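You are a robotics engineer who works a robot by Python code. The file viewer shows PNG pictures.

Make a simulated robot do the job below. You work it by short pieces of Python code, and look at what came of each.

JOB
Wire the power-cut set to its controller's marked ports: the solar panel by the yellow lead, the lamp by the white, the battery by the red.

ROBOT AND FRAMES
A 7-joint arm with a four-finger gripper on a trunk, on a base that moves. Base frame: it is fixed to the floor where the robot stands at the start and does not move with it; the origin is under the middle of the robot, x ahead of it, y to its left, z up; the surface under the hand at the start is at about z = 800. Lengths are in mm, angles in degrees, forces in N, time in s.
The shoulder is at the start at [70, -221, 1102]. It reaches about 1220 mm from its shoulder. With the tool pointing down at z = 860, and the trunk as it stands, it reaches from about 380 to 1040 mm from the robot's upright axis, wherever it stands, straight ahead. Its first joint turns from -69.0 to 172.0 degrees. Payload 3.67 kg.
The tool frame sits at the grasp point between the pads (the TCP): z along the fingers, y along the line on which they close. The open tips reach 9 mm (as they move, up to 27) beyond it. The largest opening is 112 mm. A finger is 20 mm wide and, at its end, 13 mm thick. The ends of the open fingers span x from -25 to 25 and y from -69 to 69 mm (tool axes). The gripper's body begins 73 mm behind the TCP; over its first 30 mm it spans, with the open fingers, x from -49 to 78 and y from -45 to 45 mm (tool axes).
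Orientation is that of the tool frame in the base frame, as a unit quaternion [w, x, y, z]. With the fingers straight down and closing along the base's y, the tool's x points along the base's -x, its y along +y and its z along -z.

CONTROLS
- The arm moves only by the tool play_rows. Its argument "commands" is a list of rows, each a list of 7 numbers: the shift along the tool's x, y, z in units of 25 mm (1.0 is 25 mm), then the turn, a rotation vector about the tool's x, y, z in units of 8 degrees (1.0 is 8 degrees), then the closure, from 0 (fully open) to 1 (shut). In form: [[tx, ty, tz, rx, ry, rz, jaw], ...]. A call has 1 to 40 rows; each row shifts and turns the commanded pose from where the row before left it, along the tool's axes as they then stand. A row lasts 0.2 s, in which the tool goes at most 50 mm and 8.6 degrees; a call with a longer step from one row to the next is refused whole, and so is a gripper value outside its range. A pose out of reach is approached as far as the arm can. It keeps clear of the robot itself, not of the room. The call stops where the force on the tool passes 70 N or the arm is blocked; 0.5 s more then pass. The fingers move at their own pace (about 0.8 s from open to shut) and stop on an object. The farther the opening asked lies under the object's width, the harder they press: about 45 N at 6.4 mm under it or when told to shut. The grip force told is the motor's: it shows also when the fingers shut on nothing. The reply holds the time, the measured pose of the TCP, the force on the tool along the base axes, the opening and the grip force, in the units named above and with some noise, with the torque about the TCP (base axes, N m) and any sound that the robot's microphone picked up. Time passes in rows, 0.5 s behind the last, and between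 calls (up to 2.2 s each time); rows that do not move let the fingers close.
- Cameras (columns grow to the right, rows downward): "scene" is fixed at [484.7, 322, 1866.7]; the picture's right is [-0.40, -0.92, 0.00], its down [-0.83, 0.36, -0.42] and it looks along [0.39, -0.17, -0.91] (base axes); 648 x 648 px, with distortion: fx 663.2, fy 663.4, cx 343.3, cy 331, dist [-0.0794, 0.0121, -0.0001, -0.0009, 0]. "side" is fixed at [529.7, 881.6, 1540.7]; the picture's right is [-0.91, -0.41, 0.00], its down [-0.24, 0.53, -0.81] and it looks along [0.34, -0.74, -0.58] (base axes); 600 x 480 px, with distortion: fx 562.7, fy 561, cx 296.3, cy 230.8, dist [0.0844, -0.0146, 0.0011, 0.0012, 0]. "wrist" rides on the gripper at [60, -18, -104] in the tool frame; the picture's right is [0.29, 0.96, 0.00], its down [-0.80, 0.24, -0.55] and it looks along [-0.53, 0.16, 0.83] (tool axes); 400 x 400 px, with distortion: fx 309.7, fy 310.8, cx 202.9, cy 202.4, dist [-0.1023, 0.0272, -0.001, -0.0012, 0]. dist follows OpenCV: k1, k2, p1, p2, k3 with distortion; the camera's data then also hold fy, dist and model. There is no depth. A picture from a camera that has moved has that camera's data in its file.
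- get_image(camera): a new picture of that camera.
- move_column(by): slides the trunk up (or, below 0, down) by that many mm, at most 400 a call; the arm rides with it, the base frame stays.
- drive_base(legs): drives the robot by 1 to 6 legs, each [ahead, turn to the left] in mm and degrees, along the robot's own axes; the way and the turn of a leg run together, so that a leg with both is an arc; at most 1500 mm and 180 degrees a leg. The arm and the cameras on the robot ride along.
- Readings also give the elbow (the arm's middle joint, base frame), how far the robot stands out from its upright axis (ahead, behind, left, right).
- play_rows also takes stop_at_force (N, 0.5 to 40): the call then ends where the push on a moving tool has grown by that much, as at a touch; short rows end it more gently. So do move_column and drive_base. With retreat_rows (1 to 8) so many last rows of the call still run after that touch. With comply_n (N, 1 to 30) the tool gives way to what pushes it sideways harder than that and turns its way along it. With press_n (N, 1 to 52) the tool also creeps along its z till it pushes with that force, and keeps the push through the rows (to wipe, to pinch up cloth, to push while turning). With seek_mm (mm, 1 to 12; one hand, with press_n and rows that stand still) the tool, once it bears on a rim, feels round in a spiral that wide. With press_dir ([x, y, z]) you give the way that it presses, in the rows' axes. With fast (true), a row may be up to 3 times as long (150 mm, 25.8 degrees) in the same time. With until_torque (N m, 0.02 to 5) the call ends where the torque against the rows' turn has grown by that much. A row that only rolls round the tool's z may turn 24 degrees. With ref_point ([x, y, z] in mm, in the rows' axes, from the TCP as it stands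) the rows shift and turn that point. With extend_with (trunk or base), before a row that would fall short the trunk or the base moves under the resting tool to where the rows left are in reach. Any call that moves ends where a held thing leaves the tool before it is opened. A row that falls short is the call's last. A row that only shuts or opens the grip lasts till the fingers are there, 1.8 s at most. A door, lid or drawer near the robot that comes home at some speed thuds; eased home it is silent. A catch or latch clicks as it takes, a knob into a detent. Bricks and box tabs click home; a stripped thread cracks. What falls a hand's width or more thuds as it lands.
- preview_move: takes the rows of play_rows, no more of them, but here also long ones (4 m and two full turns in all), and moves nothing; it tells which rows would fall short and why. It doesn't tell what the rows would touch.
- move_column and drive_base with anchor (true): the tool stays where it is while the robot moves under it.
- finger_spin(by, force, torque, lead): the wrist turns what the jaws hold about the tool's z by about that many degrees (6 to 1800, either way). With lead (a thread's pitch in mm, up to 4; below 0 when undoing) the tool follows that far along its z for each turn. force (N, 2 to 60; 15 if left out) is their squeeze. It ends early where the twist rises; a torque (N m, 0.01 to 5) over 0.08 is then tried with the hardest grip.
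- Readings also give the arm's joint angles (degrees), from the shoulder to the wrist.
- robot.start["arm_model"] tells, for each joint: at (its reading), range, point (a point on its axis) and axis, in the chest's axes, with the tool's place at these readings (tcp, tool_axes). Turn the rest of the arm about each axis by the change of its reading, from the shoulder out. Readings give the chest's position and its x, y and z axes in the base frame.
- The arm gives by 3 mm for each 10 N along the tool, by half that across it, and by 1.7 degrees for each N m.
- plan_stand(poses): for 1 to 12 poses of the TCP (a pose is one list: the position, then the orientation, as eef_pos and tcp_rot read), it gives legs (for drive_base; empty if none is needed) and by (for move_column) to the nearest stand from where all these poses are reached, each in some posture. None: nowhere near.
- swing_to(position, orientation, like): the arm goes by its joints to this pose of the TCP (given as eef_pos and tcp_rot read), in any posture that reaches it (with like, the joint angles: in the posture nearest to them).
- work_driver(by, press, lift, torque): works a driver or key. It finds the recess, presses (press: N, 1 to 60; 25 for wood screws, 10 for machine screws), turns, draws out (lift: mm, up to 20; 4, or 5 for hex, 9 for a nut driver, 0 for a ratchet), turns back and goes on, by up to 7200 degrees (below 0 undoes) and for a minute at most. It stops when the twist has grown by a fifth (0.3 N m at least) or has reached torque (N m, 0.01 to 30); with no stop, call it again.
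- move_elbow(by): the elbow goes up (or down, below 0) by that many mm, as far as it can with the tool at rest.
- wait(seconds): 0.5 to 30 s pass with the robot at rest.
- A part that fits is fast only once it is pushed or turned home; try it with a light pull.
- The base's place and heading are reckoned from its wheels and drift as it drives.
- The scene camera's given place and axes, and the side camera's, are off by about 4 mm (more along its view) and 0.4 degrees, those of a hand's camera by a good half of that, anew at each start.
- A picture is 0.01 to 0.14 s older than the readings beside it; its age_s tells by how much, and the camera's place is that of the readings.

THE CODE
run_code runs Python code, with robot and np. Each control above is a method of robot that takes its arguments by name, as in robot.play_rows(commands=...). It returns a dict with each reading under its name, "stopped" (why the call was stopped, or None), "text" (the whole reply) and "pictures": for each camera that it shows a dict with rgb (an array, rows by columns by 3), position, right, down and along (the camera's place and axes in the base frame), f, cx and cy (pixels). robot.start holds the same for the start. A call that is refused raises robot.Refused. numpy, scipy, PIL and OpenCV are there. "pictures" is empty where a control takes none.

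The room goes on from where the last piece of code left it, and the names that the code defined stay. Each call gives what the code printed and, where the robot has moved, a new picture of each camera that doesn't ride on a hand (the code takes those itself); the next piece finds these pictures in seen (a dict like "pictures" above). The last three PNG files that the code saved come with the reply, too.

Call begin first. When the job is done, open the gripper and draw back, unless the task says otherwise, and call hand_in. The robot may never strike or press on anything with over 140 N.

Request:
begin()

```text
The code runs in /workdir/runs/start0.
time: 0.0
eef_pos: [634.5, 42.0, 1122.8]
tcp_rot: [0.0, 0.0, 1.0, 0.0]
contact_force: [-0.3, 0.2, 0.5]
torque: [0.01, -0.02, -0.01]
grip_width: 112.1
gripper_force: 0.1
joint angles: [159.5, -2.1, 29.2, 105.1, -9.7, -56.3, 33.6]
elbow: [280.3, -182.5, 1576.4]
trunk travel left (down, up): [-550.0, 290.0]
robot x, y, heading: [-1.9, -0.7, -0.2]
stands out: [702.0, 280.0, 300.0, 300.0]
chest position: [-0.2, -0.7, 1105.3]
chest axes: [[1.0, 0.0, -0.0001], [0.0, 1.0, 0.0002], [0.0001, -0.0002, 1.0]]
at 0 s; pictures: scene, side
```

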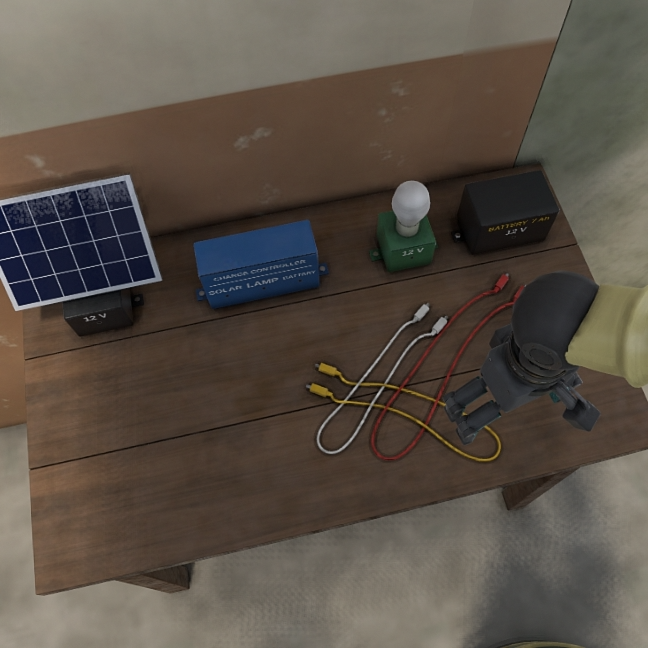

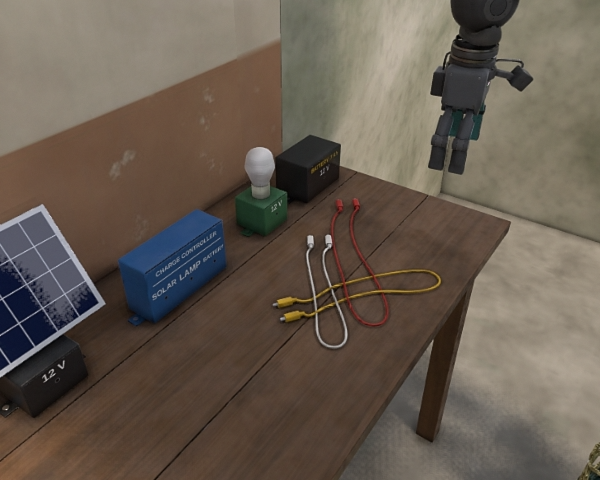

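```python
import cv2, json
from PIL import Image
s=robot.start
for k,v in s.items():
    if k!='pictures': print(k, v)
for k,v in s['pictures'].items():
    print(k,{a:b for a,b in v.items() if a!='rgb'})
def crop(p,x0,y0,x1,y1,sc,name):
    im=p['rgb'] if isinstance(p,dict) else p
    c=cv2.resize(np.ascontiguousarray(im[y0:y1,x0:x1]),None,fx=sc,fy=sc,interpolation=cv2.INTER_CUBIC)
    Image.fromarray(c).save(name)
crop(s['pictures']['scene'],280,240,560,480,4,'a.png')
crop(s['pictures']['side'],240,180,460,370,5,'b.png')
crop(s['pictures']['scene'],0,160,570,360,2.5,'c.png')
```

```text
stopped None
text time: 0.0
eef_pos: [634.5, 42.0, 1122.8]
tcp_rot: [0.0, 0.0, 1.0, 0.0]
contact_force: [-0.3, 0.2, 0.5]
torque: [0.01, -0.02, -0.01]
grip_width: 112.1
gripper_force: 0.1
joint angles: [159.5, -2.1, 29.2, 105.1, -9.7, -56.3, 33.6]
elbow: [280.3, -182.5, 1576.4]
trunk travel left (down, up): [-550.0, 290.0]
robot x, y, heading: [-1.9, -0.7, -0.2]
stands out: [702.0, 280.0, 300.0, 300.0]
chest position: [-0.2, -0.7, 1105.3]
chest axes: [[1.0, 0.0, -0.0001], [0.0, 1.0, 0.0002], [0.0001, -0.0002, 1.0]]
time 0.0
eef_pos [634.5, 42.0, 1122.8]
tcp_rot [0.0, 0.0, 1.0, 0.0]
contact_force [-0.3, 0.2, 0.5]
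torque [0.01, -0.02, -0.01]
grip_width 112.1
gripper_force 0.1
joint angles [159.5, -2.1, 29.2, 105.1, -9.7, -56.3, 33.6]
elbow [280.3, -182.5, 1576.4]
trunk travel left (down, up) [-550.0, 290.0]
robot x, y, heading [-1.9, -0.7, -0.2]
stands out [702.0, 280.0, 300.0, 300.0]
chest position [-0.2, -0.7, 1105.3]
chest axes [[1.0, 0.0, -0.0001], [0.0, 1.0, 0.0002], [0.0001, -0.0002, 1.0]]
arm_model {'at': [159.5, -2.11, 29.18, 105.08, -9.73, -56.28, 33.62], 'range': [[-66.0, 170.0], [-23.0, 147.0], [-147.0, 147.0], [2.0, 144.0], [-164.0, 164.0], [-115.0, 115.0], [-172.0, 172.0]], 'point': [[69.8, -136.0, -2.9], [69.8, -221.3, -2.9], [124.4, -215.5, 143.2], [281.4, -184.2, 472.1], [407.9, -107.5, 416.8], [633.9, 42.9, 235.7], [634.0, 42.8, 180.7]], 'axis': [[0.0, -1.0, 0.0002], [0.9367, -0.0001, -0.3501], [0.3498, 0.037, 0.9361], [-0.4679, 0.8725, 0.1404], [0.6926, 0.4607, -0.555], [0.554, -0.8325, 0.0003], [0.0003, -0.0001, -1.0]], 'slides': [False, False, False, False, False, False, False], 'tcp': [634.0, 42.8, 14.2], 'tool_axes': [[-1.0, -0.0005, -0.0003], [-0.0005, 1.0, -0.0001], [0.0003, -0.0001, -1.0]]}
scene {'position': array([ 484.7,  322. , 1866.7]), 'right': array([-0.4008, -0.9162,  0.    ]), 'down': array([-0.8303,  0.3632, -0.4227]), 'along': array([ 0.3873, -0.1694, -0.9063]), 'f': 663.2, 'cx': 343.3, 'cy': 331.0, 'fy': 663.4, 'dist': array([-0.0794,  0.0121, -0.0001, -0.0009,  0.    ]), 'model': 'radial', 'age_s': 0.107}
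wrist {'position': array([ 573. ,   24.6, 1224.4]), 'right': array([-0.2872,  0.9579, -0.0011]), 'down': array([0.7977, 0.2397, 0.5533]), 'along': array([ 0.5303,  0.1581, -0.833 ]), 'f': 309.7, 'cx': 202.9, 'cy': 202.4, 'fy': 310.8, 'dist': array([-0.1023,  0.0272, -0.001 , -0.0012,  0.    ]), 'model': 'radial', 'age_s': 0.088}
side {'position': array([ 529.7,  881.6, 1540.7]), 'right': array([-0.9109, -0.4126,  0.    ]), 'down': array([-0.2407,  0.5314, -0.8122]), 'along': array([ 0.3351, -0.7398, -0.5834]), 'f': 562.7, 'cx': 296.3, 'cy': 230.8, 'fy': 561.0, 'dist': array([ 0.0844, -0.0146,  0.0011,  0.0012,  0.    ]), 'model': 'radial', 'age_s': 0.098}
at 0 s; pictures: a.png, b.png, c.png
```

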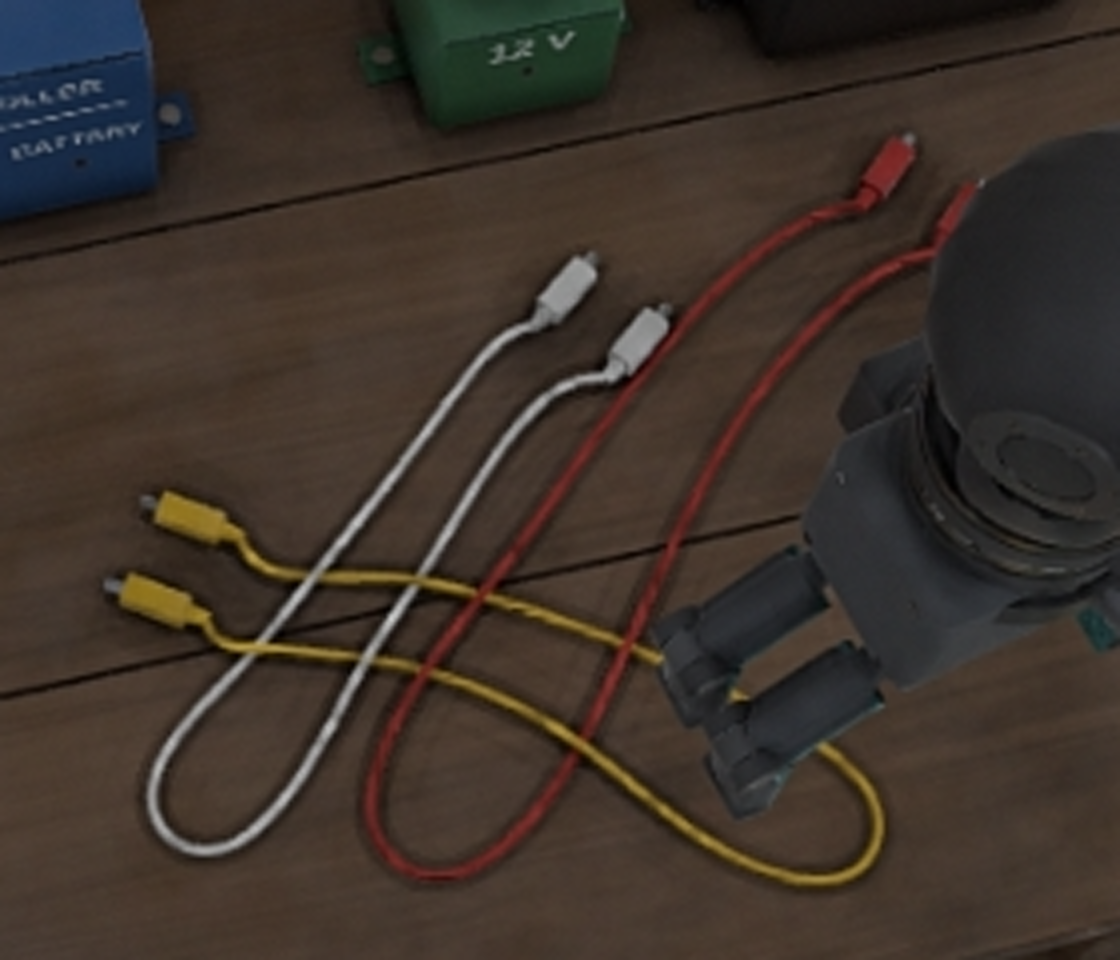

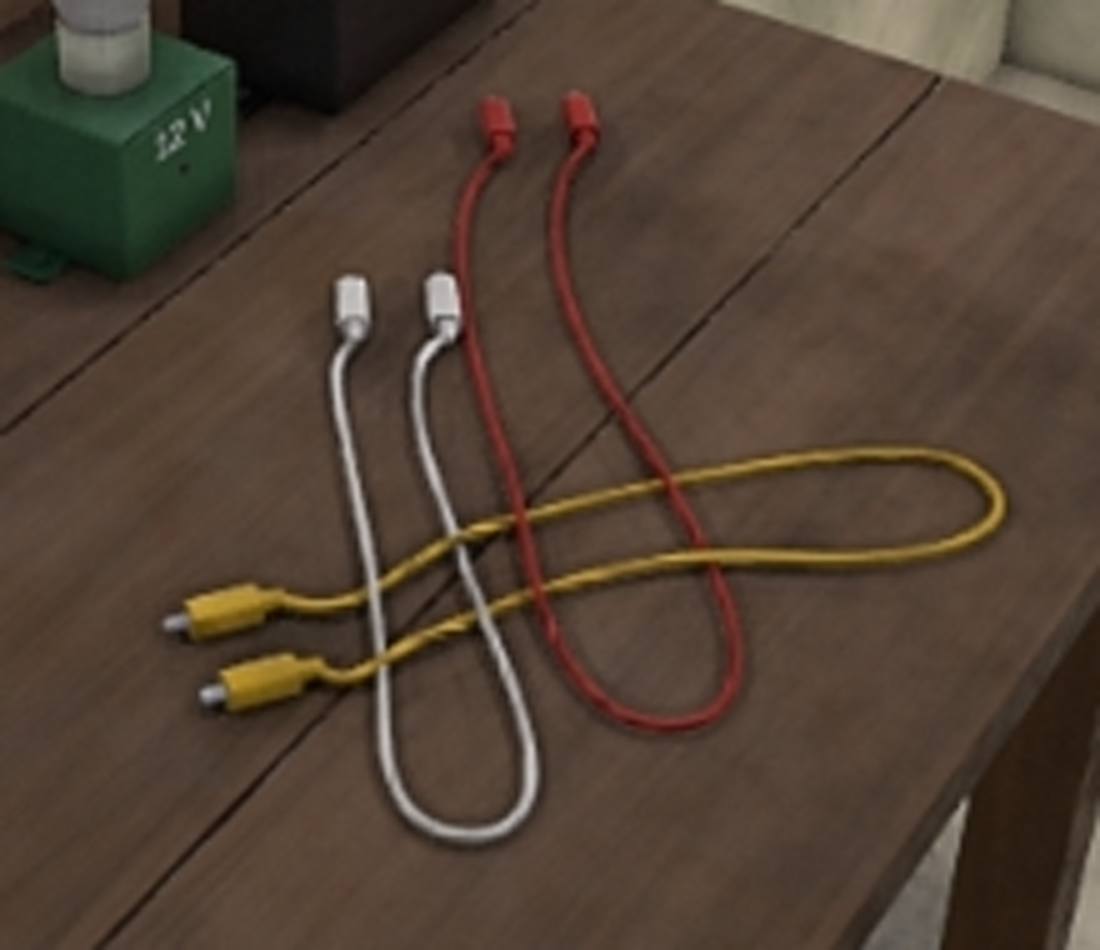

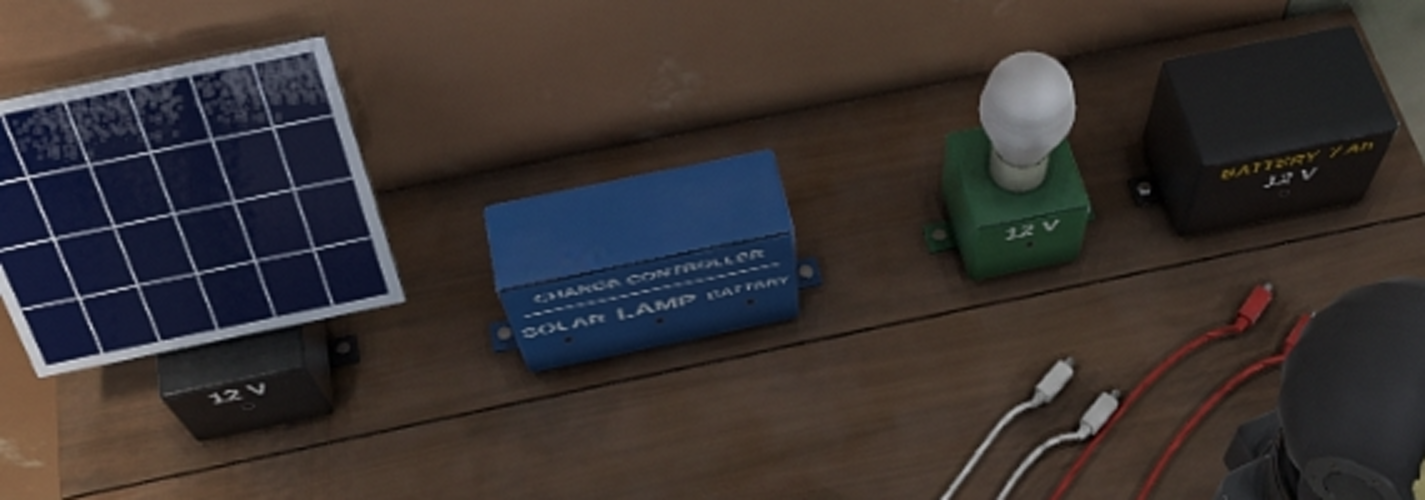

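```python
from scipy.spatial.transform import Rotation as Rot
from scipy.optimize import least_squares
np.set_printoptions(precision=2,suppress=True,linewidth=160)
def Kof(p): return np.array([[p['f'],0,p['cx']],[0,p.get('fy',p['f']),p['cy']],[0,0,1.]])
def Rof(p):
    M=np.array([p['right'],p['down'],p['along']],float).T
    u,_,vt=np.linalg.svd(M); return u@vt
def ray(p,uv):
    n=cv2.undistortPoints(np.array(uv,float).reshape(1,1,2),Kof(p),np.array(p['dist'],float)).ravel()
    d=Rof(p)@np.array([n[0],n[1],1]); return np.array(p['position'],float),d/np.linalg.norm(d)
def proj(p,X):
    X=np.atleast_2d(np.array(X,float)); c=(X-p['position'])@Rof(p)
    uv,_=cv2.projectPoints(c,np.zeros(3),np.zeros(3),Kof(p),np.array(p['dist'],float)); return uv.reshape(-1,2).squeeze()
def onz(p,uv,z):
    o,d=ray(p,uv); return o+d*(z-o[2])/d[2]
def tri(obs):
    A=np.zeros((3,3));b=np.zeros(3);rs=[]
    for p,uv in obs:
        o,d=ray(p,uv);M=np.eye(3)-np.outer(d,d);A+=M;b+=M@o;rs.append((o,M))
    X=np.linalg.solve(A,b); return X,np.array([np.linalg.norm(M@(X-o)) for o,M in rs])
S0=s['pictures']['scene'];D0=s['pictures']['side']
crop(D0,0,120,360,430,4,'a.png')
crop(s['pictures']['wrist'],0,0,400,400,2.5,'b.png')
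def a(x,y): return (280+(x+.5)/4-.5,240+(y+.5)/4-.5)
def b(x,y): return (240+(x+.5)/5-.5,180+(y+.5)/5-.5)
for n,u,v in [('y1tip',a(143,502),b(168,625)),('y2tip',a(108,587),b(203,697)),('y1',a(190,518),b(228,612)),('y2',a(155,602),b(262,682)),('w1',a(567,290),b(352,298)),('w2',a(638,342),b(442,296)),('r1',a(887,170),b(497,117)),('lamp',a(527,70),b(184,168))]:
    print(n,*tri([(S0,u),(D0,v)]))
for uv in [(37,595),(22,310),(540,162),(640,452)]: print(uv,onz(S0,uv,800))
```

```text
y1tip [890.96 194.8  815.75] [2.86 2.86]
y2tip [862.16 223.15 815.25] [2.19 2.19]
y1 [874.72 179.31 816.16] [4.09 4.09]
y2 [846.81 207.61 815.75] [3.22 3.22]
w1 [906.11 -14.04 822.52] [3.04 3.04]
w2 [871.19 -31.16 822.54] [2.78 2.78]
r1 [ 901.45 -174.09  822.62] [3.85 3.85]
lamp [998.59 -37.77 850.66] [4.45 4.45]
(37, 595) [719.39 731.77 800.  ]
(22, 310) [1215.55  645.34  800.  ]
(540, 162) [1128.35 -398.47  800.  ]
(640, 452) [ 538.71 -241.23  800.  ]
at 0 s; pictures: a.png, b.png
```

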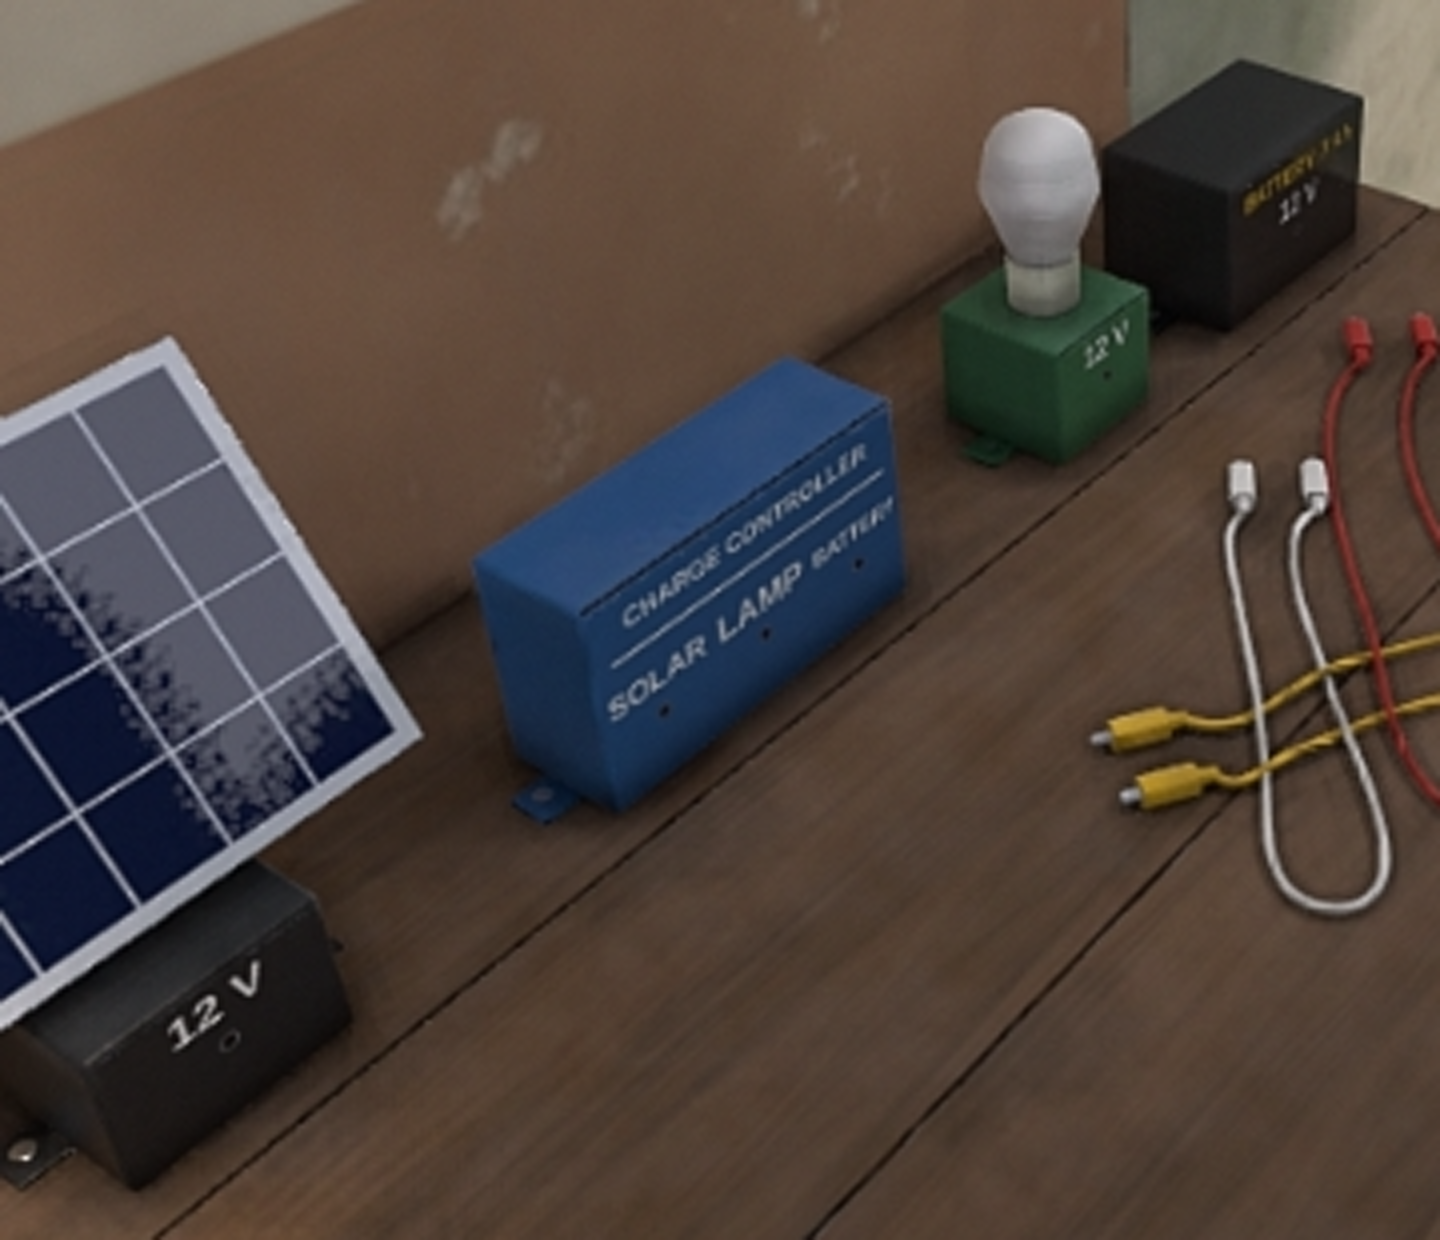

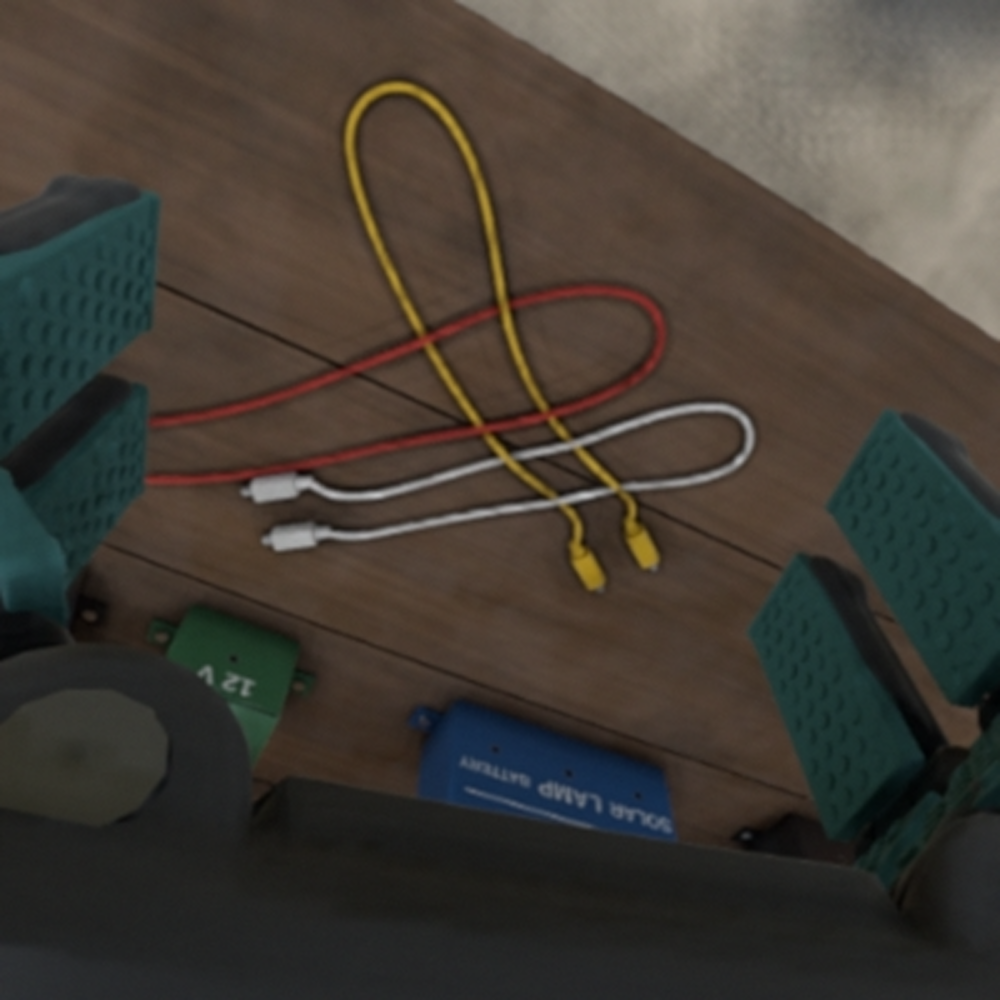

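```python
def c_(x,y): return ((x+.5)/2.5-.5,160+(y+.5)/2.5-.5)
def d_(x,y): return ((x+.5)/4-.5,120+(y+.5)/4-.5)
for n,u,v in [('pSolar',c_(249,406),d_(230,1042)),('cS',c_(568,340),d_(664,711)),('cL',c_(659,321),d_(766,634)),('cB',c_(750,302),d_(858,565)),('lamp',c_(1029,244),d_(1107,374)),('bat',c_(1284,193),d_(1296,232)),
  ('ctl TL',c_(500,291),d_(580,615)),('ctl TR',c_(793,231),d_(889,400)),('ctl BL',c_(531,371),d_(620,812)),('panel FR',c_(405,301),d_(424,737)),('panel BR',c_(324,37),d_(170,337)),('bulb',c_(1027,100),d_(1039,170)),('batTL',c_(1202,167),d_(1228,190)),('batTR',c_(1395,126),d_(1362,98)),('sboxTL',c_(163,394),d_(88,1068)),('sboxBL',c_(199,439),d_(135,1188))]:
    print(n,*tri([(S0,u),(D0,v)]))
def q2R(q): return Rot.from_quat([q[1],q[2],q[3],q[0]]).as_matrix()
def R2q(R):
    x,y,z,w=Rot.from_matrix(R).as_quat(); return [w,x,y,z]
class St: pass
G=St(); G.r=s; G.jaw=0.0
def upd(r):
    if 'eef_pos' in r: G.r=r
    return r
def cur(): return np.array(G.r['eef_pos'],float),q2R(G.r['tcp_rot'])
def show(r=None):
    r=r or G.r
    print('t',r['time'],'pos',r['eef_pos'],'F',r['contact_force'],'T',r['torque'],'w',r['grip_width'],'gf',r['gripper_force'],'stop',r['stopped'])
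    ex=[l for l in r['text'].split('\n') if not any(l.startswith(k) for k in ['time','eef_pos','tcp_rot','contact_force','torque','grip','joint a','elbow','trunk tr','robot x','stands','chest'])]
    if ex: print('   ',ex)
def ori(yaw,tilt=0,flip=False):
    # yaw: heading of "forward"; tilt: fingers lean forward; flip: camera on the forward side
    R=np.diag([-1.,1,-1])
    if flip: R=R@Rot.from_euler('z',180,degrees=True).as_matrix()
    return Rot.from_euler('z',yaw,degrees=True).as_matrix()@Rot.from_euler('y',-tilt,degrees=True).as_matrix()@R
def mkrows(p0,R0,p1,R1,jaw,step=30,astep=6,n=None):
    rv=Rot.from_matrix(R0.T@R1).as_rotvec(degrees=True)
    n=n or max(1,int(np.ceil(max(np.linalg.norm(p1-p0)/step,np.linalg.norm(rv)/astep))))
    rows=[];R=R0.copy();dR=Rot.from_rotvec(rv/n,degrees=True).as_matrix()
    for i in range(n):
        t=R.T@((p1-p0)/n); rows.append([*map(float,t/25),*map(float,rv/n/8),float(jaw)]); R=R@dR
    return rows
def goto(p=None,R=None,jaw=None,step=30,astep=6,quiet=False,**kw):
    p0,R0=cur(); p=p0 if p is None else np.array(p,float); R=R0 if R is None else R
    if jaw is not None: G.jaw=jaw
    rows=mkrows(p0,R0,p,R,G.jaw,step,astep)
    while rows:
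        r=upd(robot.play_rows(commands=rows[:40],**kw)); rows=rows[40:]
        if r['stopped']: break
    p2,R2=cur()
    if not quiet:
        show(r); print('    err',p2-p,np.round(np.linalg.norm(Rot.from_matrix(R.T@R2).as_rotvec(degrees=True)),2),'J',r['joint angles'])
    return r
def prev(p,R):
    p0,R0=cur(); return robot.preview_move(commands=mkrows(p0,R0,np.array(p,float),R,G.jaw,45,8))['text']
PIC={}
def snap(name,cam='wrist',save=None,sc=2.5):
    r=robot.get_image(camera=cam); p=r['pictures'][cam]; PIC[name]=p
    p['tcp']=cur()
    if save: crop(p,0,0,p['rgb'].shape[1],p['rgb'].shape[0],sc,save)
    return p
r=robot.get_image(camera='wrist'); print(r.keys()); print(r['text'])
goto([790,70,930],ori(0))
snap('x1',save='a.png')
```

```text
pSolar [1099.99  508.68  849.58] [2.63 2.63]
cS [1058.85  289.7   850.4 ] [2.86 2.86]
cL [1046.59  226.44  851.05] [3.29 3.29]
cB [1035.76  162.4   849.43] [3.53 3.53]
lamp [998.26 -37.32 851.13] [4.29 4.29]
bat [ 964.42 -229.39  847.55] [4.65 4.65]
ctl TL [1066.81  320.83  927.99] [2.93 2.93]
ctl TR [1031.34  128.47  927.94] [3.56 3.56]
ctl BL [1066.68  321.06  812.84] [3.28 3.28]
panel FR [1104.8   382.06  896.51] [3.2 3.2]
panel BR [1201.73  364.32 1056.87] [2.61 2.61]
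bulb [1039.66  -44.86  965.74] [4.73 4.73]
batTL [ 975.72 -152.49  912.76] [3.47 3.47]
batTR [ 951.01 -296.32  910.31] [5.59 5.59]
sboxTL [1112.31  554.15  881.23] [3.38 3.38]
sboxBL [1111.24  555.04  813.73] [2.36 2.36]
dict_keys(['stopped', 'text', 'taken', 'pictures'])
taken
t 3.0 pos [790.6, 69.8, 926.4] F [-0.2, 0.3, -0.2] T [0.03, 0.0, 0.0] w 112.1 gf 0.1 stop None
    ["joints allow a turn about the tool's z of: [40.0, -230.0]"]
    err [ 0.6 -0.2 -3.6] 0.11 J [134.6, -9.4, 22.8, 86.7, -13.0, -48.7, 31.3]
at 3 s; pictures: scene, side, a.png
```

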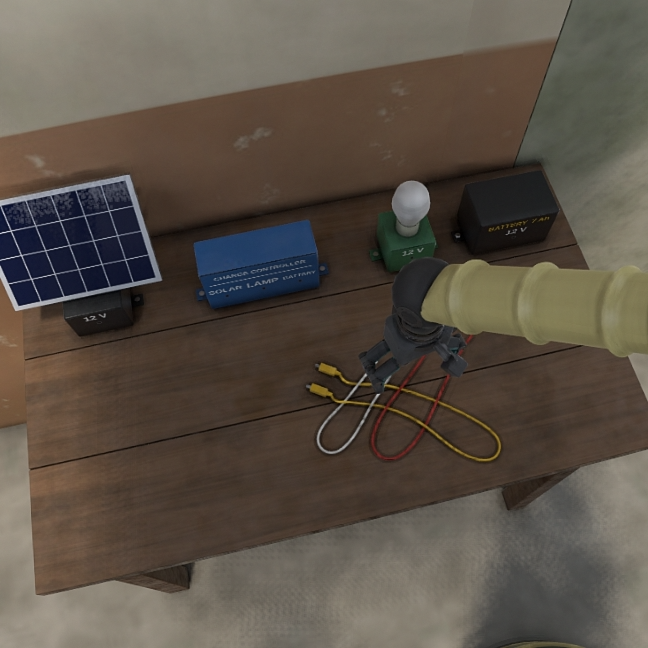

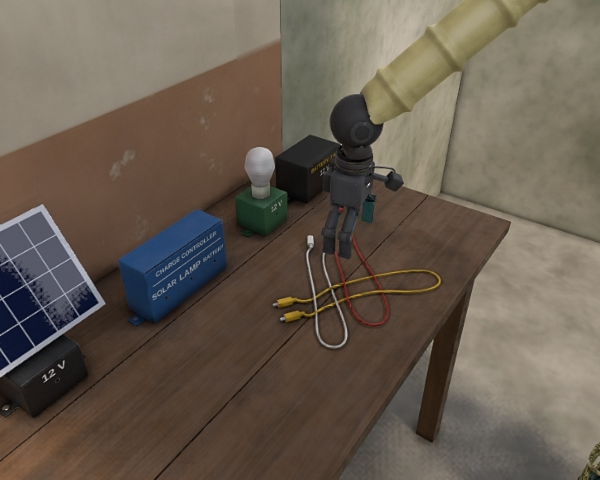

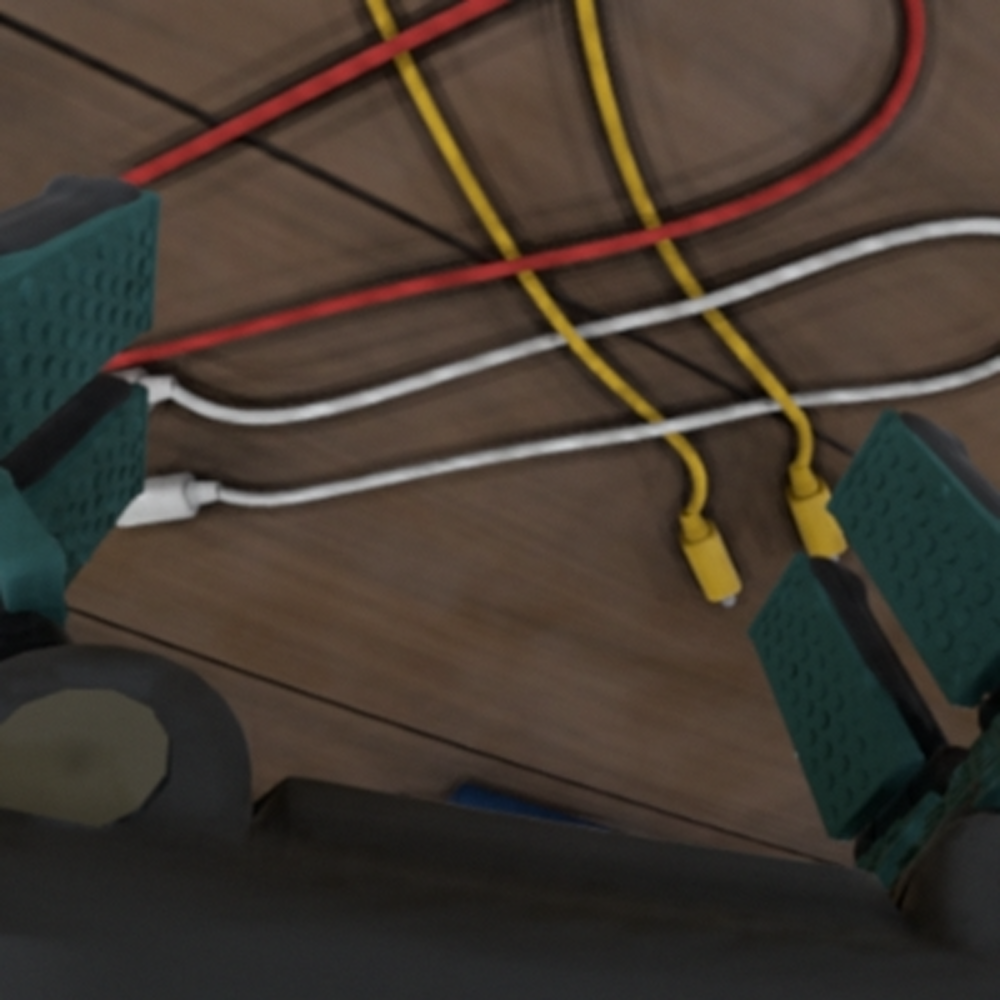

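```python
goto([560,200,1180],ori(120),step=40,astep=8)
snap('f1',save='a.png',sc=2)
print(proj(PIC['f1'],[[230,340,0],[230,640,0],[530,340,0],[0,600,0]])*2)
```

```text
t 6.6 pos [559.0, 200.4, 1180.2] F [-0.2, -0.7, 0.7] T [-0.02, -0.04, -0.01] w 112.1 gf 0.1 stop None
    ["joints allow a turn about the tool's z of: [120.0, -140.0]"]
    err [-1.   0.4  0.2] 0.28 J [145.1, 4.6, 63.6, 98.2, -34.9, -72.0, -49.8]
[[464.64 222.78]
 [363.73 311.71]
 [363.64 111.23]
 [443.72 365.68]]
at 7 s; pictures: scene, side, a.png
```

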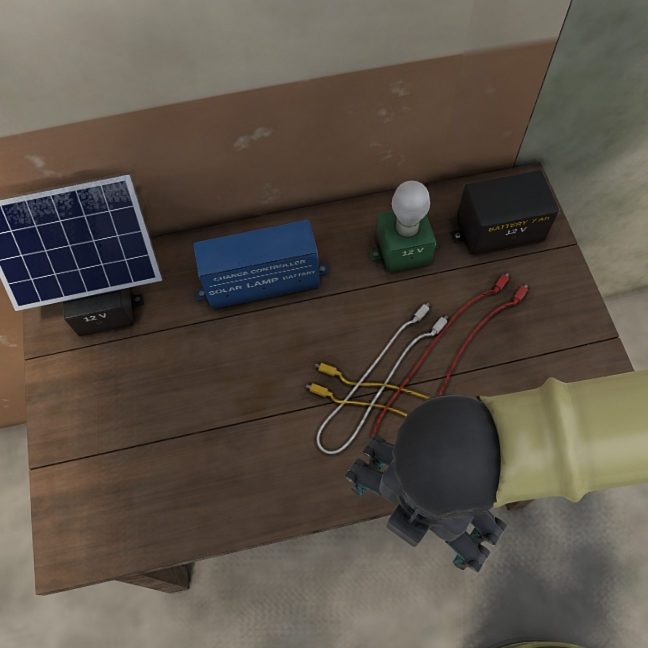

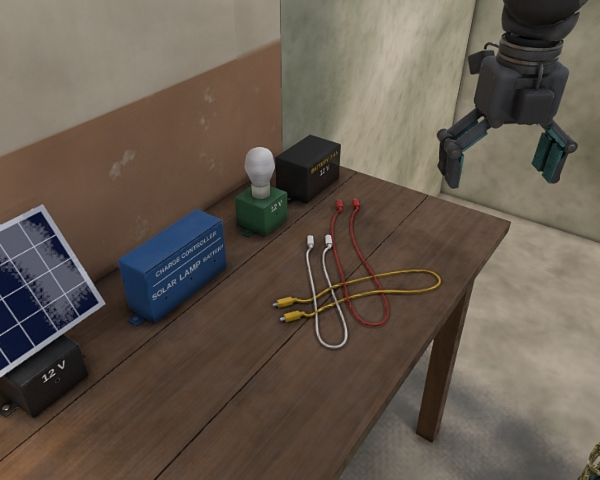

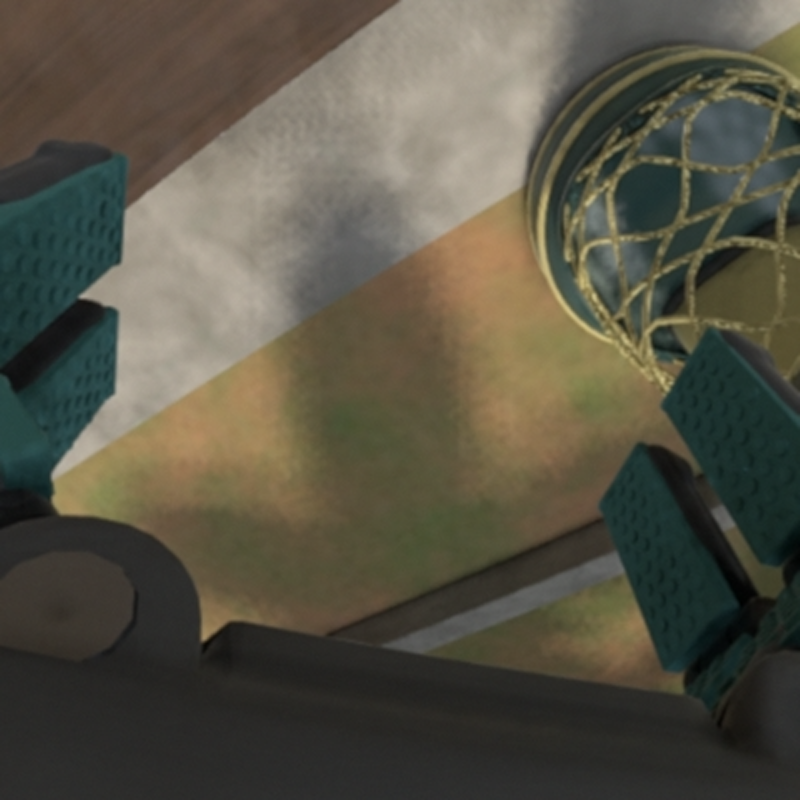

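```python
goto([520,-260,1130],ori(0),step=45,astep=8)
r=upd(robot.drive_base(legs=[[0,56],[410,0],[0,-66]])); print(r['text'])
```

```text
t 10.2 pos [518.2, -258.5, 1128.8] F [0.2, 0.4, -0.2] T [-0.02, -0.01, 0.02] w 112.1 gf 0.1 stop None
    ["joints allow a turn about the tool's z of: [120.0, -240.0]"]
    err [-1.8  1.5 -1.2] 0.63 J [155.4, 56.2, 46.3, 127.0, -55.4, -84.1, 55.6]
time: 18.1
eef_pos: [695.2, -8.9, 1129.3]
tcp_rot: [-0.002, 0.091, 0.996, 0.001]
contact_force: [1.6, 1.2, -0.1]
torque: [-0.02, 0.02, -0.03]
grip_width: 112.1
gripper_force: 0.1
joint angles: [155.6, 55.8, 46.0, 126.9, -55.4, -84.1, 55.8]
elbow: [338.7, -330.2, 1374.4]
trunk travel left (down, up): [-550.0, 290.0]
robot x, y, heading: [230.2, 337.3, -10.4]
stands out: [577.0, 280.0, 300.0, 731.0]
chest position: [231.5, 336.4, 1104.4]
chest axes: [[0.9842, -0.1769, -0.0004], [0.1769, 0.9842, 0.0001], [0.0004, -0.0002, 1.0]]
at 18 s; pictures: scene, side
```

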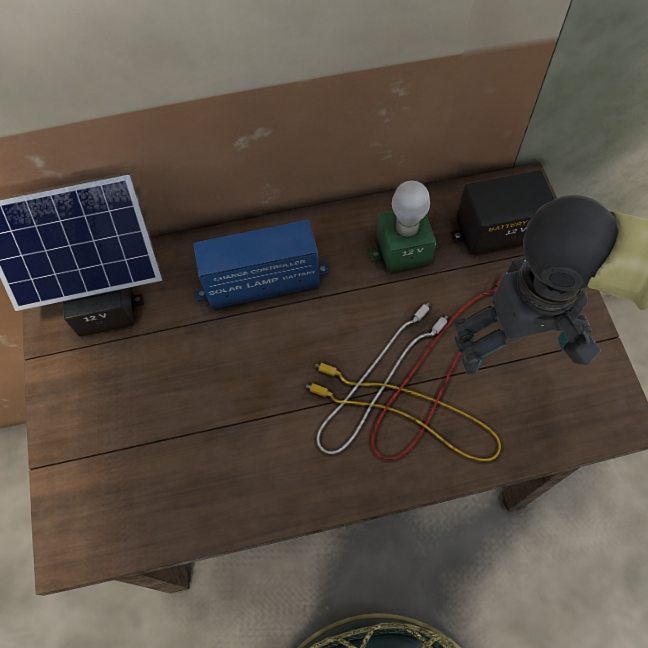

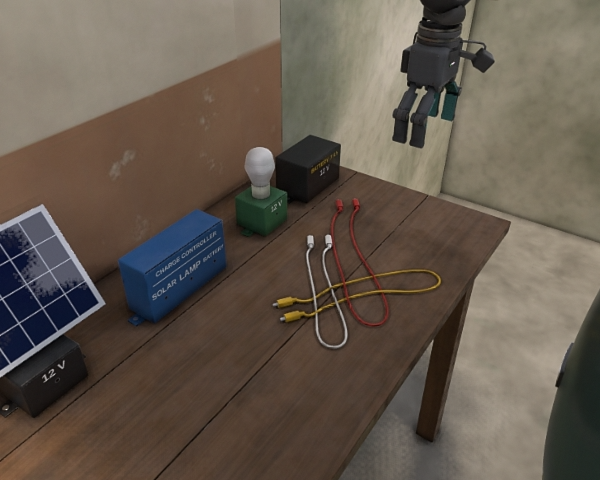

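```python
YAW=-10.4
nv=np.array([np.cos(np.radians(YAW)),np.sin(np.radians(YAW)),0]); lv=np.array([-nv[1],nv[0],0]); zv=np.array([0,0,1.])
P={'pS':np.array([1100,508.7,850]),'cS':np.array([1058.8,289.7,850]),'cL':np.array([1046.6,226.4,850]),'cB':np.array([1035.8,162.4,850]),'la':np.array([998.3,-37.3,850]),'ba':np.array([964.4,-229.4,850])}
for k in ['pS','ba']:
    print(k,prev(P[k]-30*nv+10*zv,ori(YAW)))
print(prev([880,-200,825],ori(-65)))
goto(P['cL']-120*nv+110*zv,ori(YAW),step=40)
goto(P['cL']-70*nv+30*zv,ori(YAW,15),step=20)
for i in range(5):
    r=upd(robot.wait(seconds=0.5)); p=robot.get_image(camera='wrist')['pictures']['wrist']
    print(r['eef_pos'],r['tcp_rot'],p['position'],np.array(p['along'])*1000,r['contact_force'])
snap('t',save='a.png')
```

```text
pS every row is in reach
ba every row is in reach
every row is in reach
t 20.5 pos [928.1, 248.4, 963.4] F [0.0, -0.2, 0.5] T [0.03, -0.02, -0.02] w 112.1 gf 0.1 stop None
    ["joints allow a turn about the tool's z of: [150.0, -240.0]"]
    err [-0.47  0.34  3.4 ] 0.35 J [126.5, 16.8, 52.5, 101.7, -56.4, -62.9, 64.8]
t 21.8 pos [979.7, 237.3, 878.6] F [-0.1, 0.0, 0.3] T [0.01, 0.04, -0.02] w 112.1 gf 0.1 stop None
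    ["joints allow a turn about the tool's z of: [130.0, -250.0]"]
    err [ 1.95 -1.74 -1.4 ] 0.15 J [125.2, 11.7, 43.7, 103.6, -75.5, -46.3, 77.9]
[979.5, 237.3, 878.9] [0.131, 0.09, 0.987, -0.011] [891.2 235.8 962.3] [ 745.8   25.2 -665.7] [0.5, -0.3, -0.3]
[979.6, 237.4, 878.8] [0.131, 0.09, 0.987, -0.011] [891.3 235.8 962.3] [ 745.7   25.2 -665.8] [0.6, -0.7, 0.4]
[979.6, 237.3, 878.8] [0.131, 0.09, 0.987, -0.011] [891.4 235.8 962.3] [ 745.7   25.1 -665.8] [0.1, 0.0, 0.1]
[979.6, 237.3, 878.8] [0.131, 0.09, 0.987, -0.011] [891.3 235.8 962.3] [ 745.6   25.1 -665.8] [-0.6, -0.2, 0.1]
[979.6, 237.3, 878.8] [0.131, 0.09, 0.987, -0.011] [891.3 235.8 962.3] [ 745.7   25.1 -665.8] [-1.4, 0.2, -0.2]
at 24 s; pictures: scene, side, a.png
```

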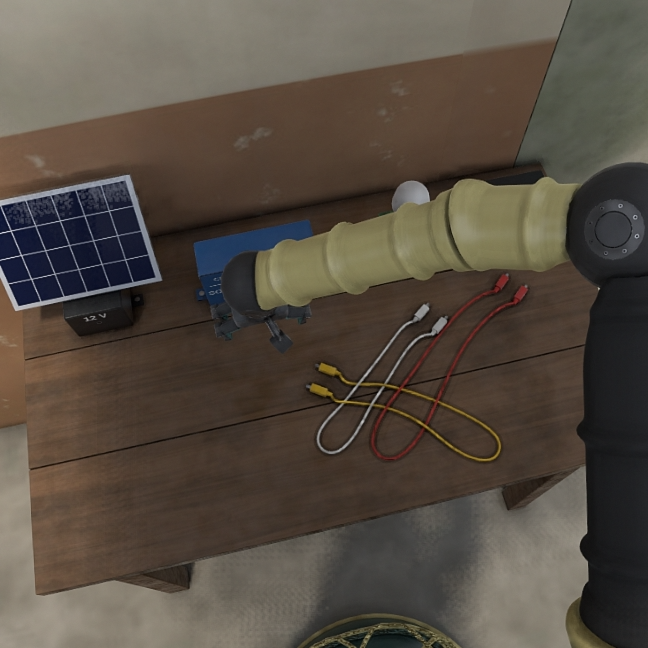

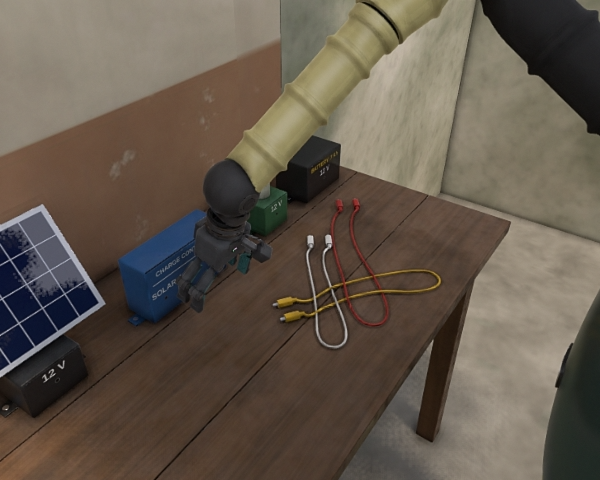

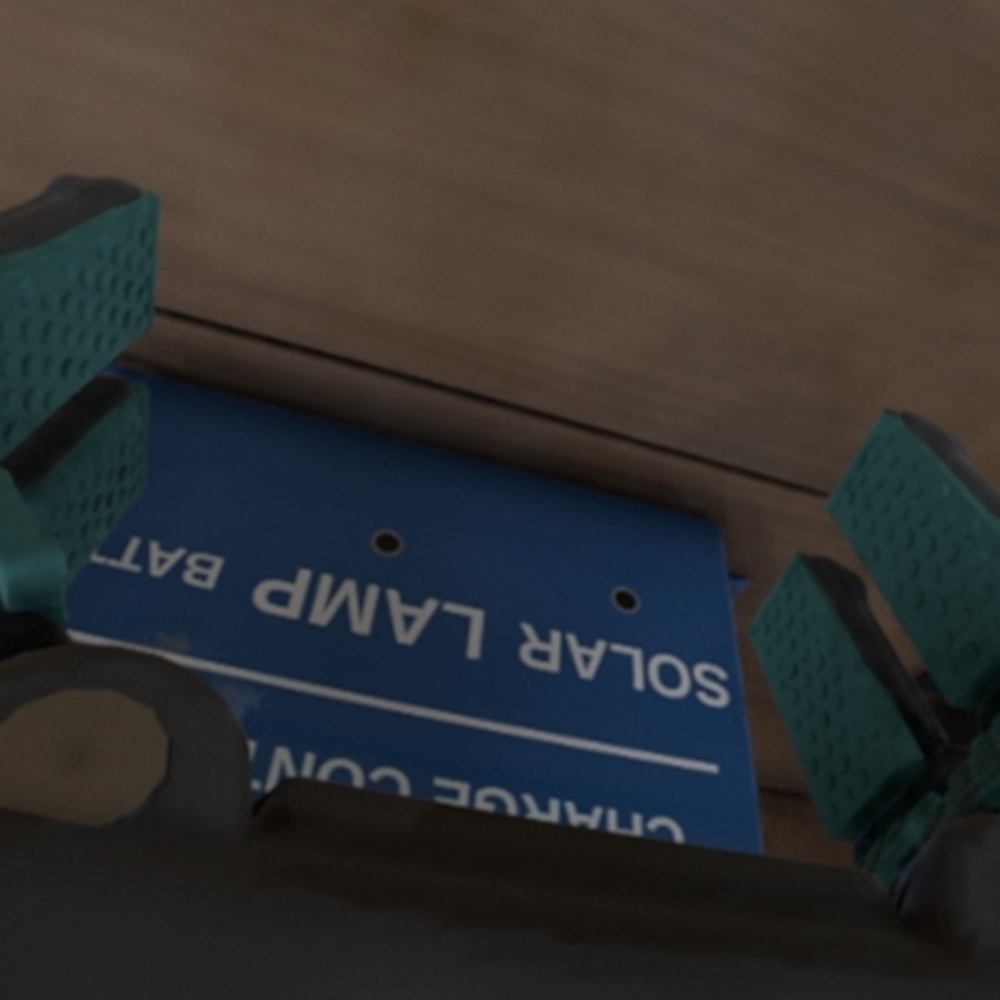

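```python
def settle(t=0.5): return upd(robot.wait(seconds=t))
def snap(name,save=None,sc=2.5,n=3):
    settle()
    ps=[robot.get_image(camera='wrist')['pictures']['wrist'] for i in range(n)]
    p=dict(ps[-1]); p['rgb']=np.mean([q['rgb'].astype(float) for q in ps],0).round().astype(np.uint8)
    for k in ['position','right','down','along']: p[k]=np.mean([q[k] for q in ps],0)
    PIC[name]=p; p['tcp']=cur(); p['w']=G.r['grip_width']
    if save: crop(p,0,0,400,400,sc,save)
    return p
def mosaic(names,fn,cols=3,sc=1.25,gain=1.5):
    ims=[cv2.resize(np.clip(PIC[n]['rgb']*gain,0,255).astype(np.uint8),None,fx=sc,fy=sc,interpolation=cv2.INTER_CUBIC) for n in names]
    for im,n in zip(ims,names): cv2.putText(im,n,(5,20),0,0.7,(255,255,0),2)
    while len(ims)%cols: ims.append(ims[0]*0)
    Image.fromarray(np.vstack([np.hstack(ims[i:i+cols]) for i in range(0,len(ims),cols)])).save(fn)
snap('c0')
views=[('c1',-65,-35,30,0,0),('c2',-65,40,30,0,0),('c3',-70,0,15,0,30),('c4',-100,-40,40,40,20),('c5',-100,45,40,-40,20),('c6',-150,0,70,0,20),('c7',-110,0,130,0,0),('c8',-70,-64,25,0,15)]
for n,f,l,z,y,t in views:
    r=goto(P['cL']+f*nv+l*lv+z*zv,ori(YAW+y,t),step=25,quiet=True,stop_at_force=None) if False else goto(P['cL']+f*nv+l*lv+z*zv,ori(YAW+y,t),step=25,quiet=True)
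    snap(n); print(n,r['stopped'],cur()[0]-(P['cL']+f*nv+l*lv+z*zv))
mosaic(['c%d'%i for i in range(9)],'a.png')
```

```text
c1 None [-0.95  1.79  0.  ]
c2 None [ 0.01 -0.28 -0.8 ]
c3 None [ 1.25 -0.24  1.6 ]
c4 None [-0.62  0.39 -0.3 ]
c5 None [-0.07  1.69 -0.7 ]
c6 None [ 0.44 -0.28 -0.8 ]
c7 None [ 0.39 -1.66  0.  ]
c8 None [-0.8   0.41  2.3 ]
at 43 s; pictures: scene, side, a.png
```

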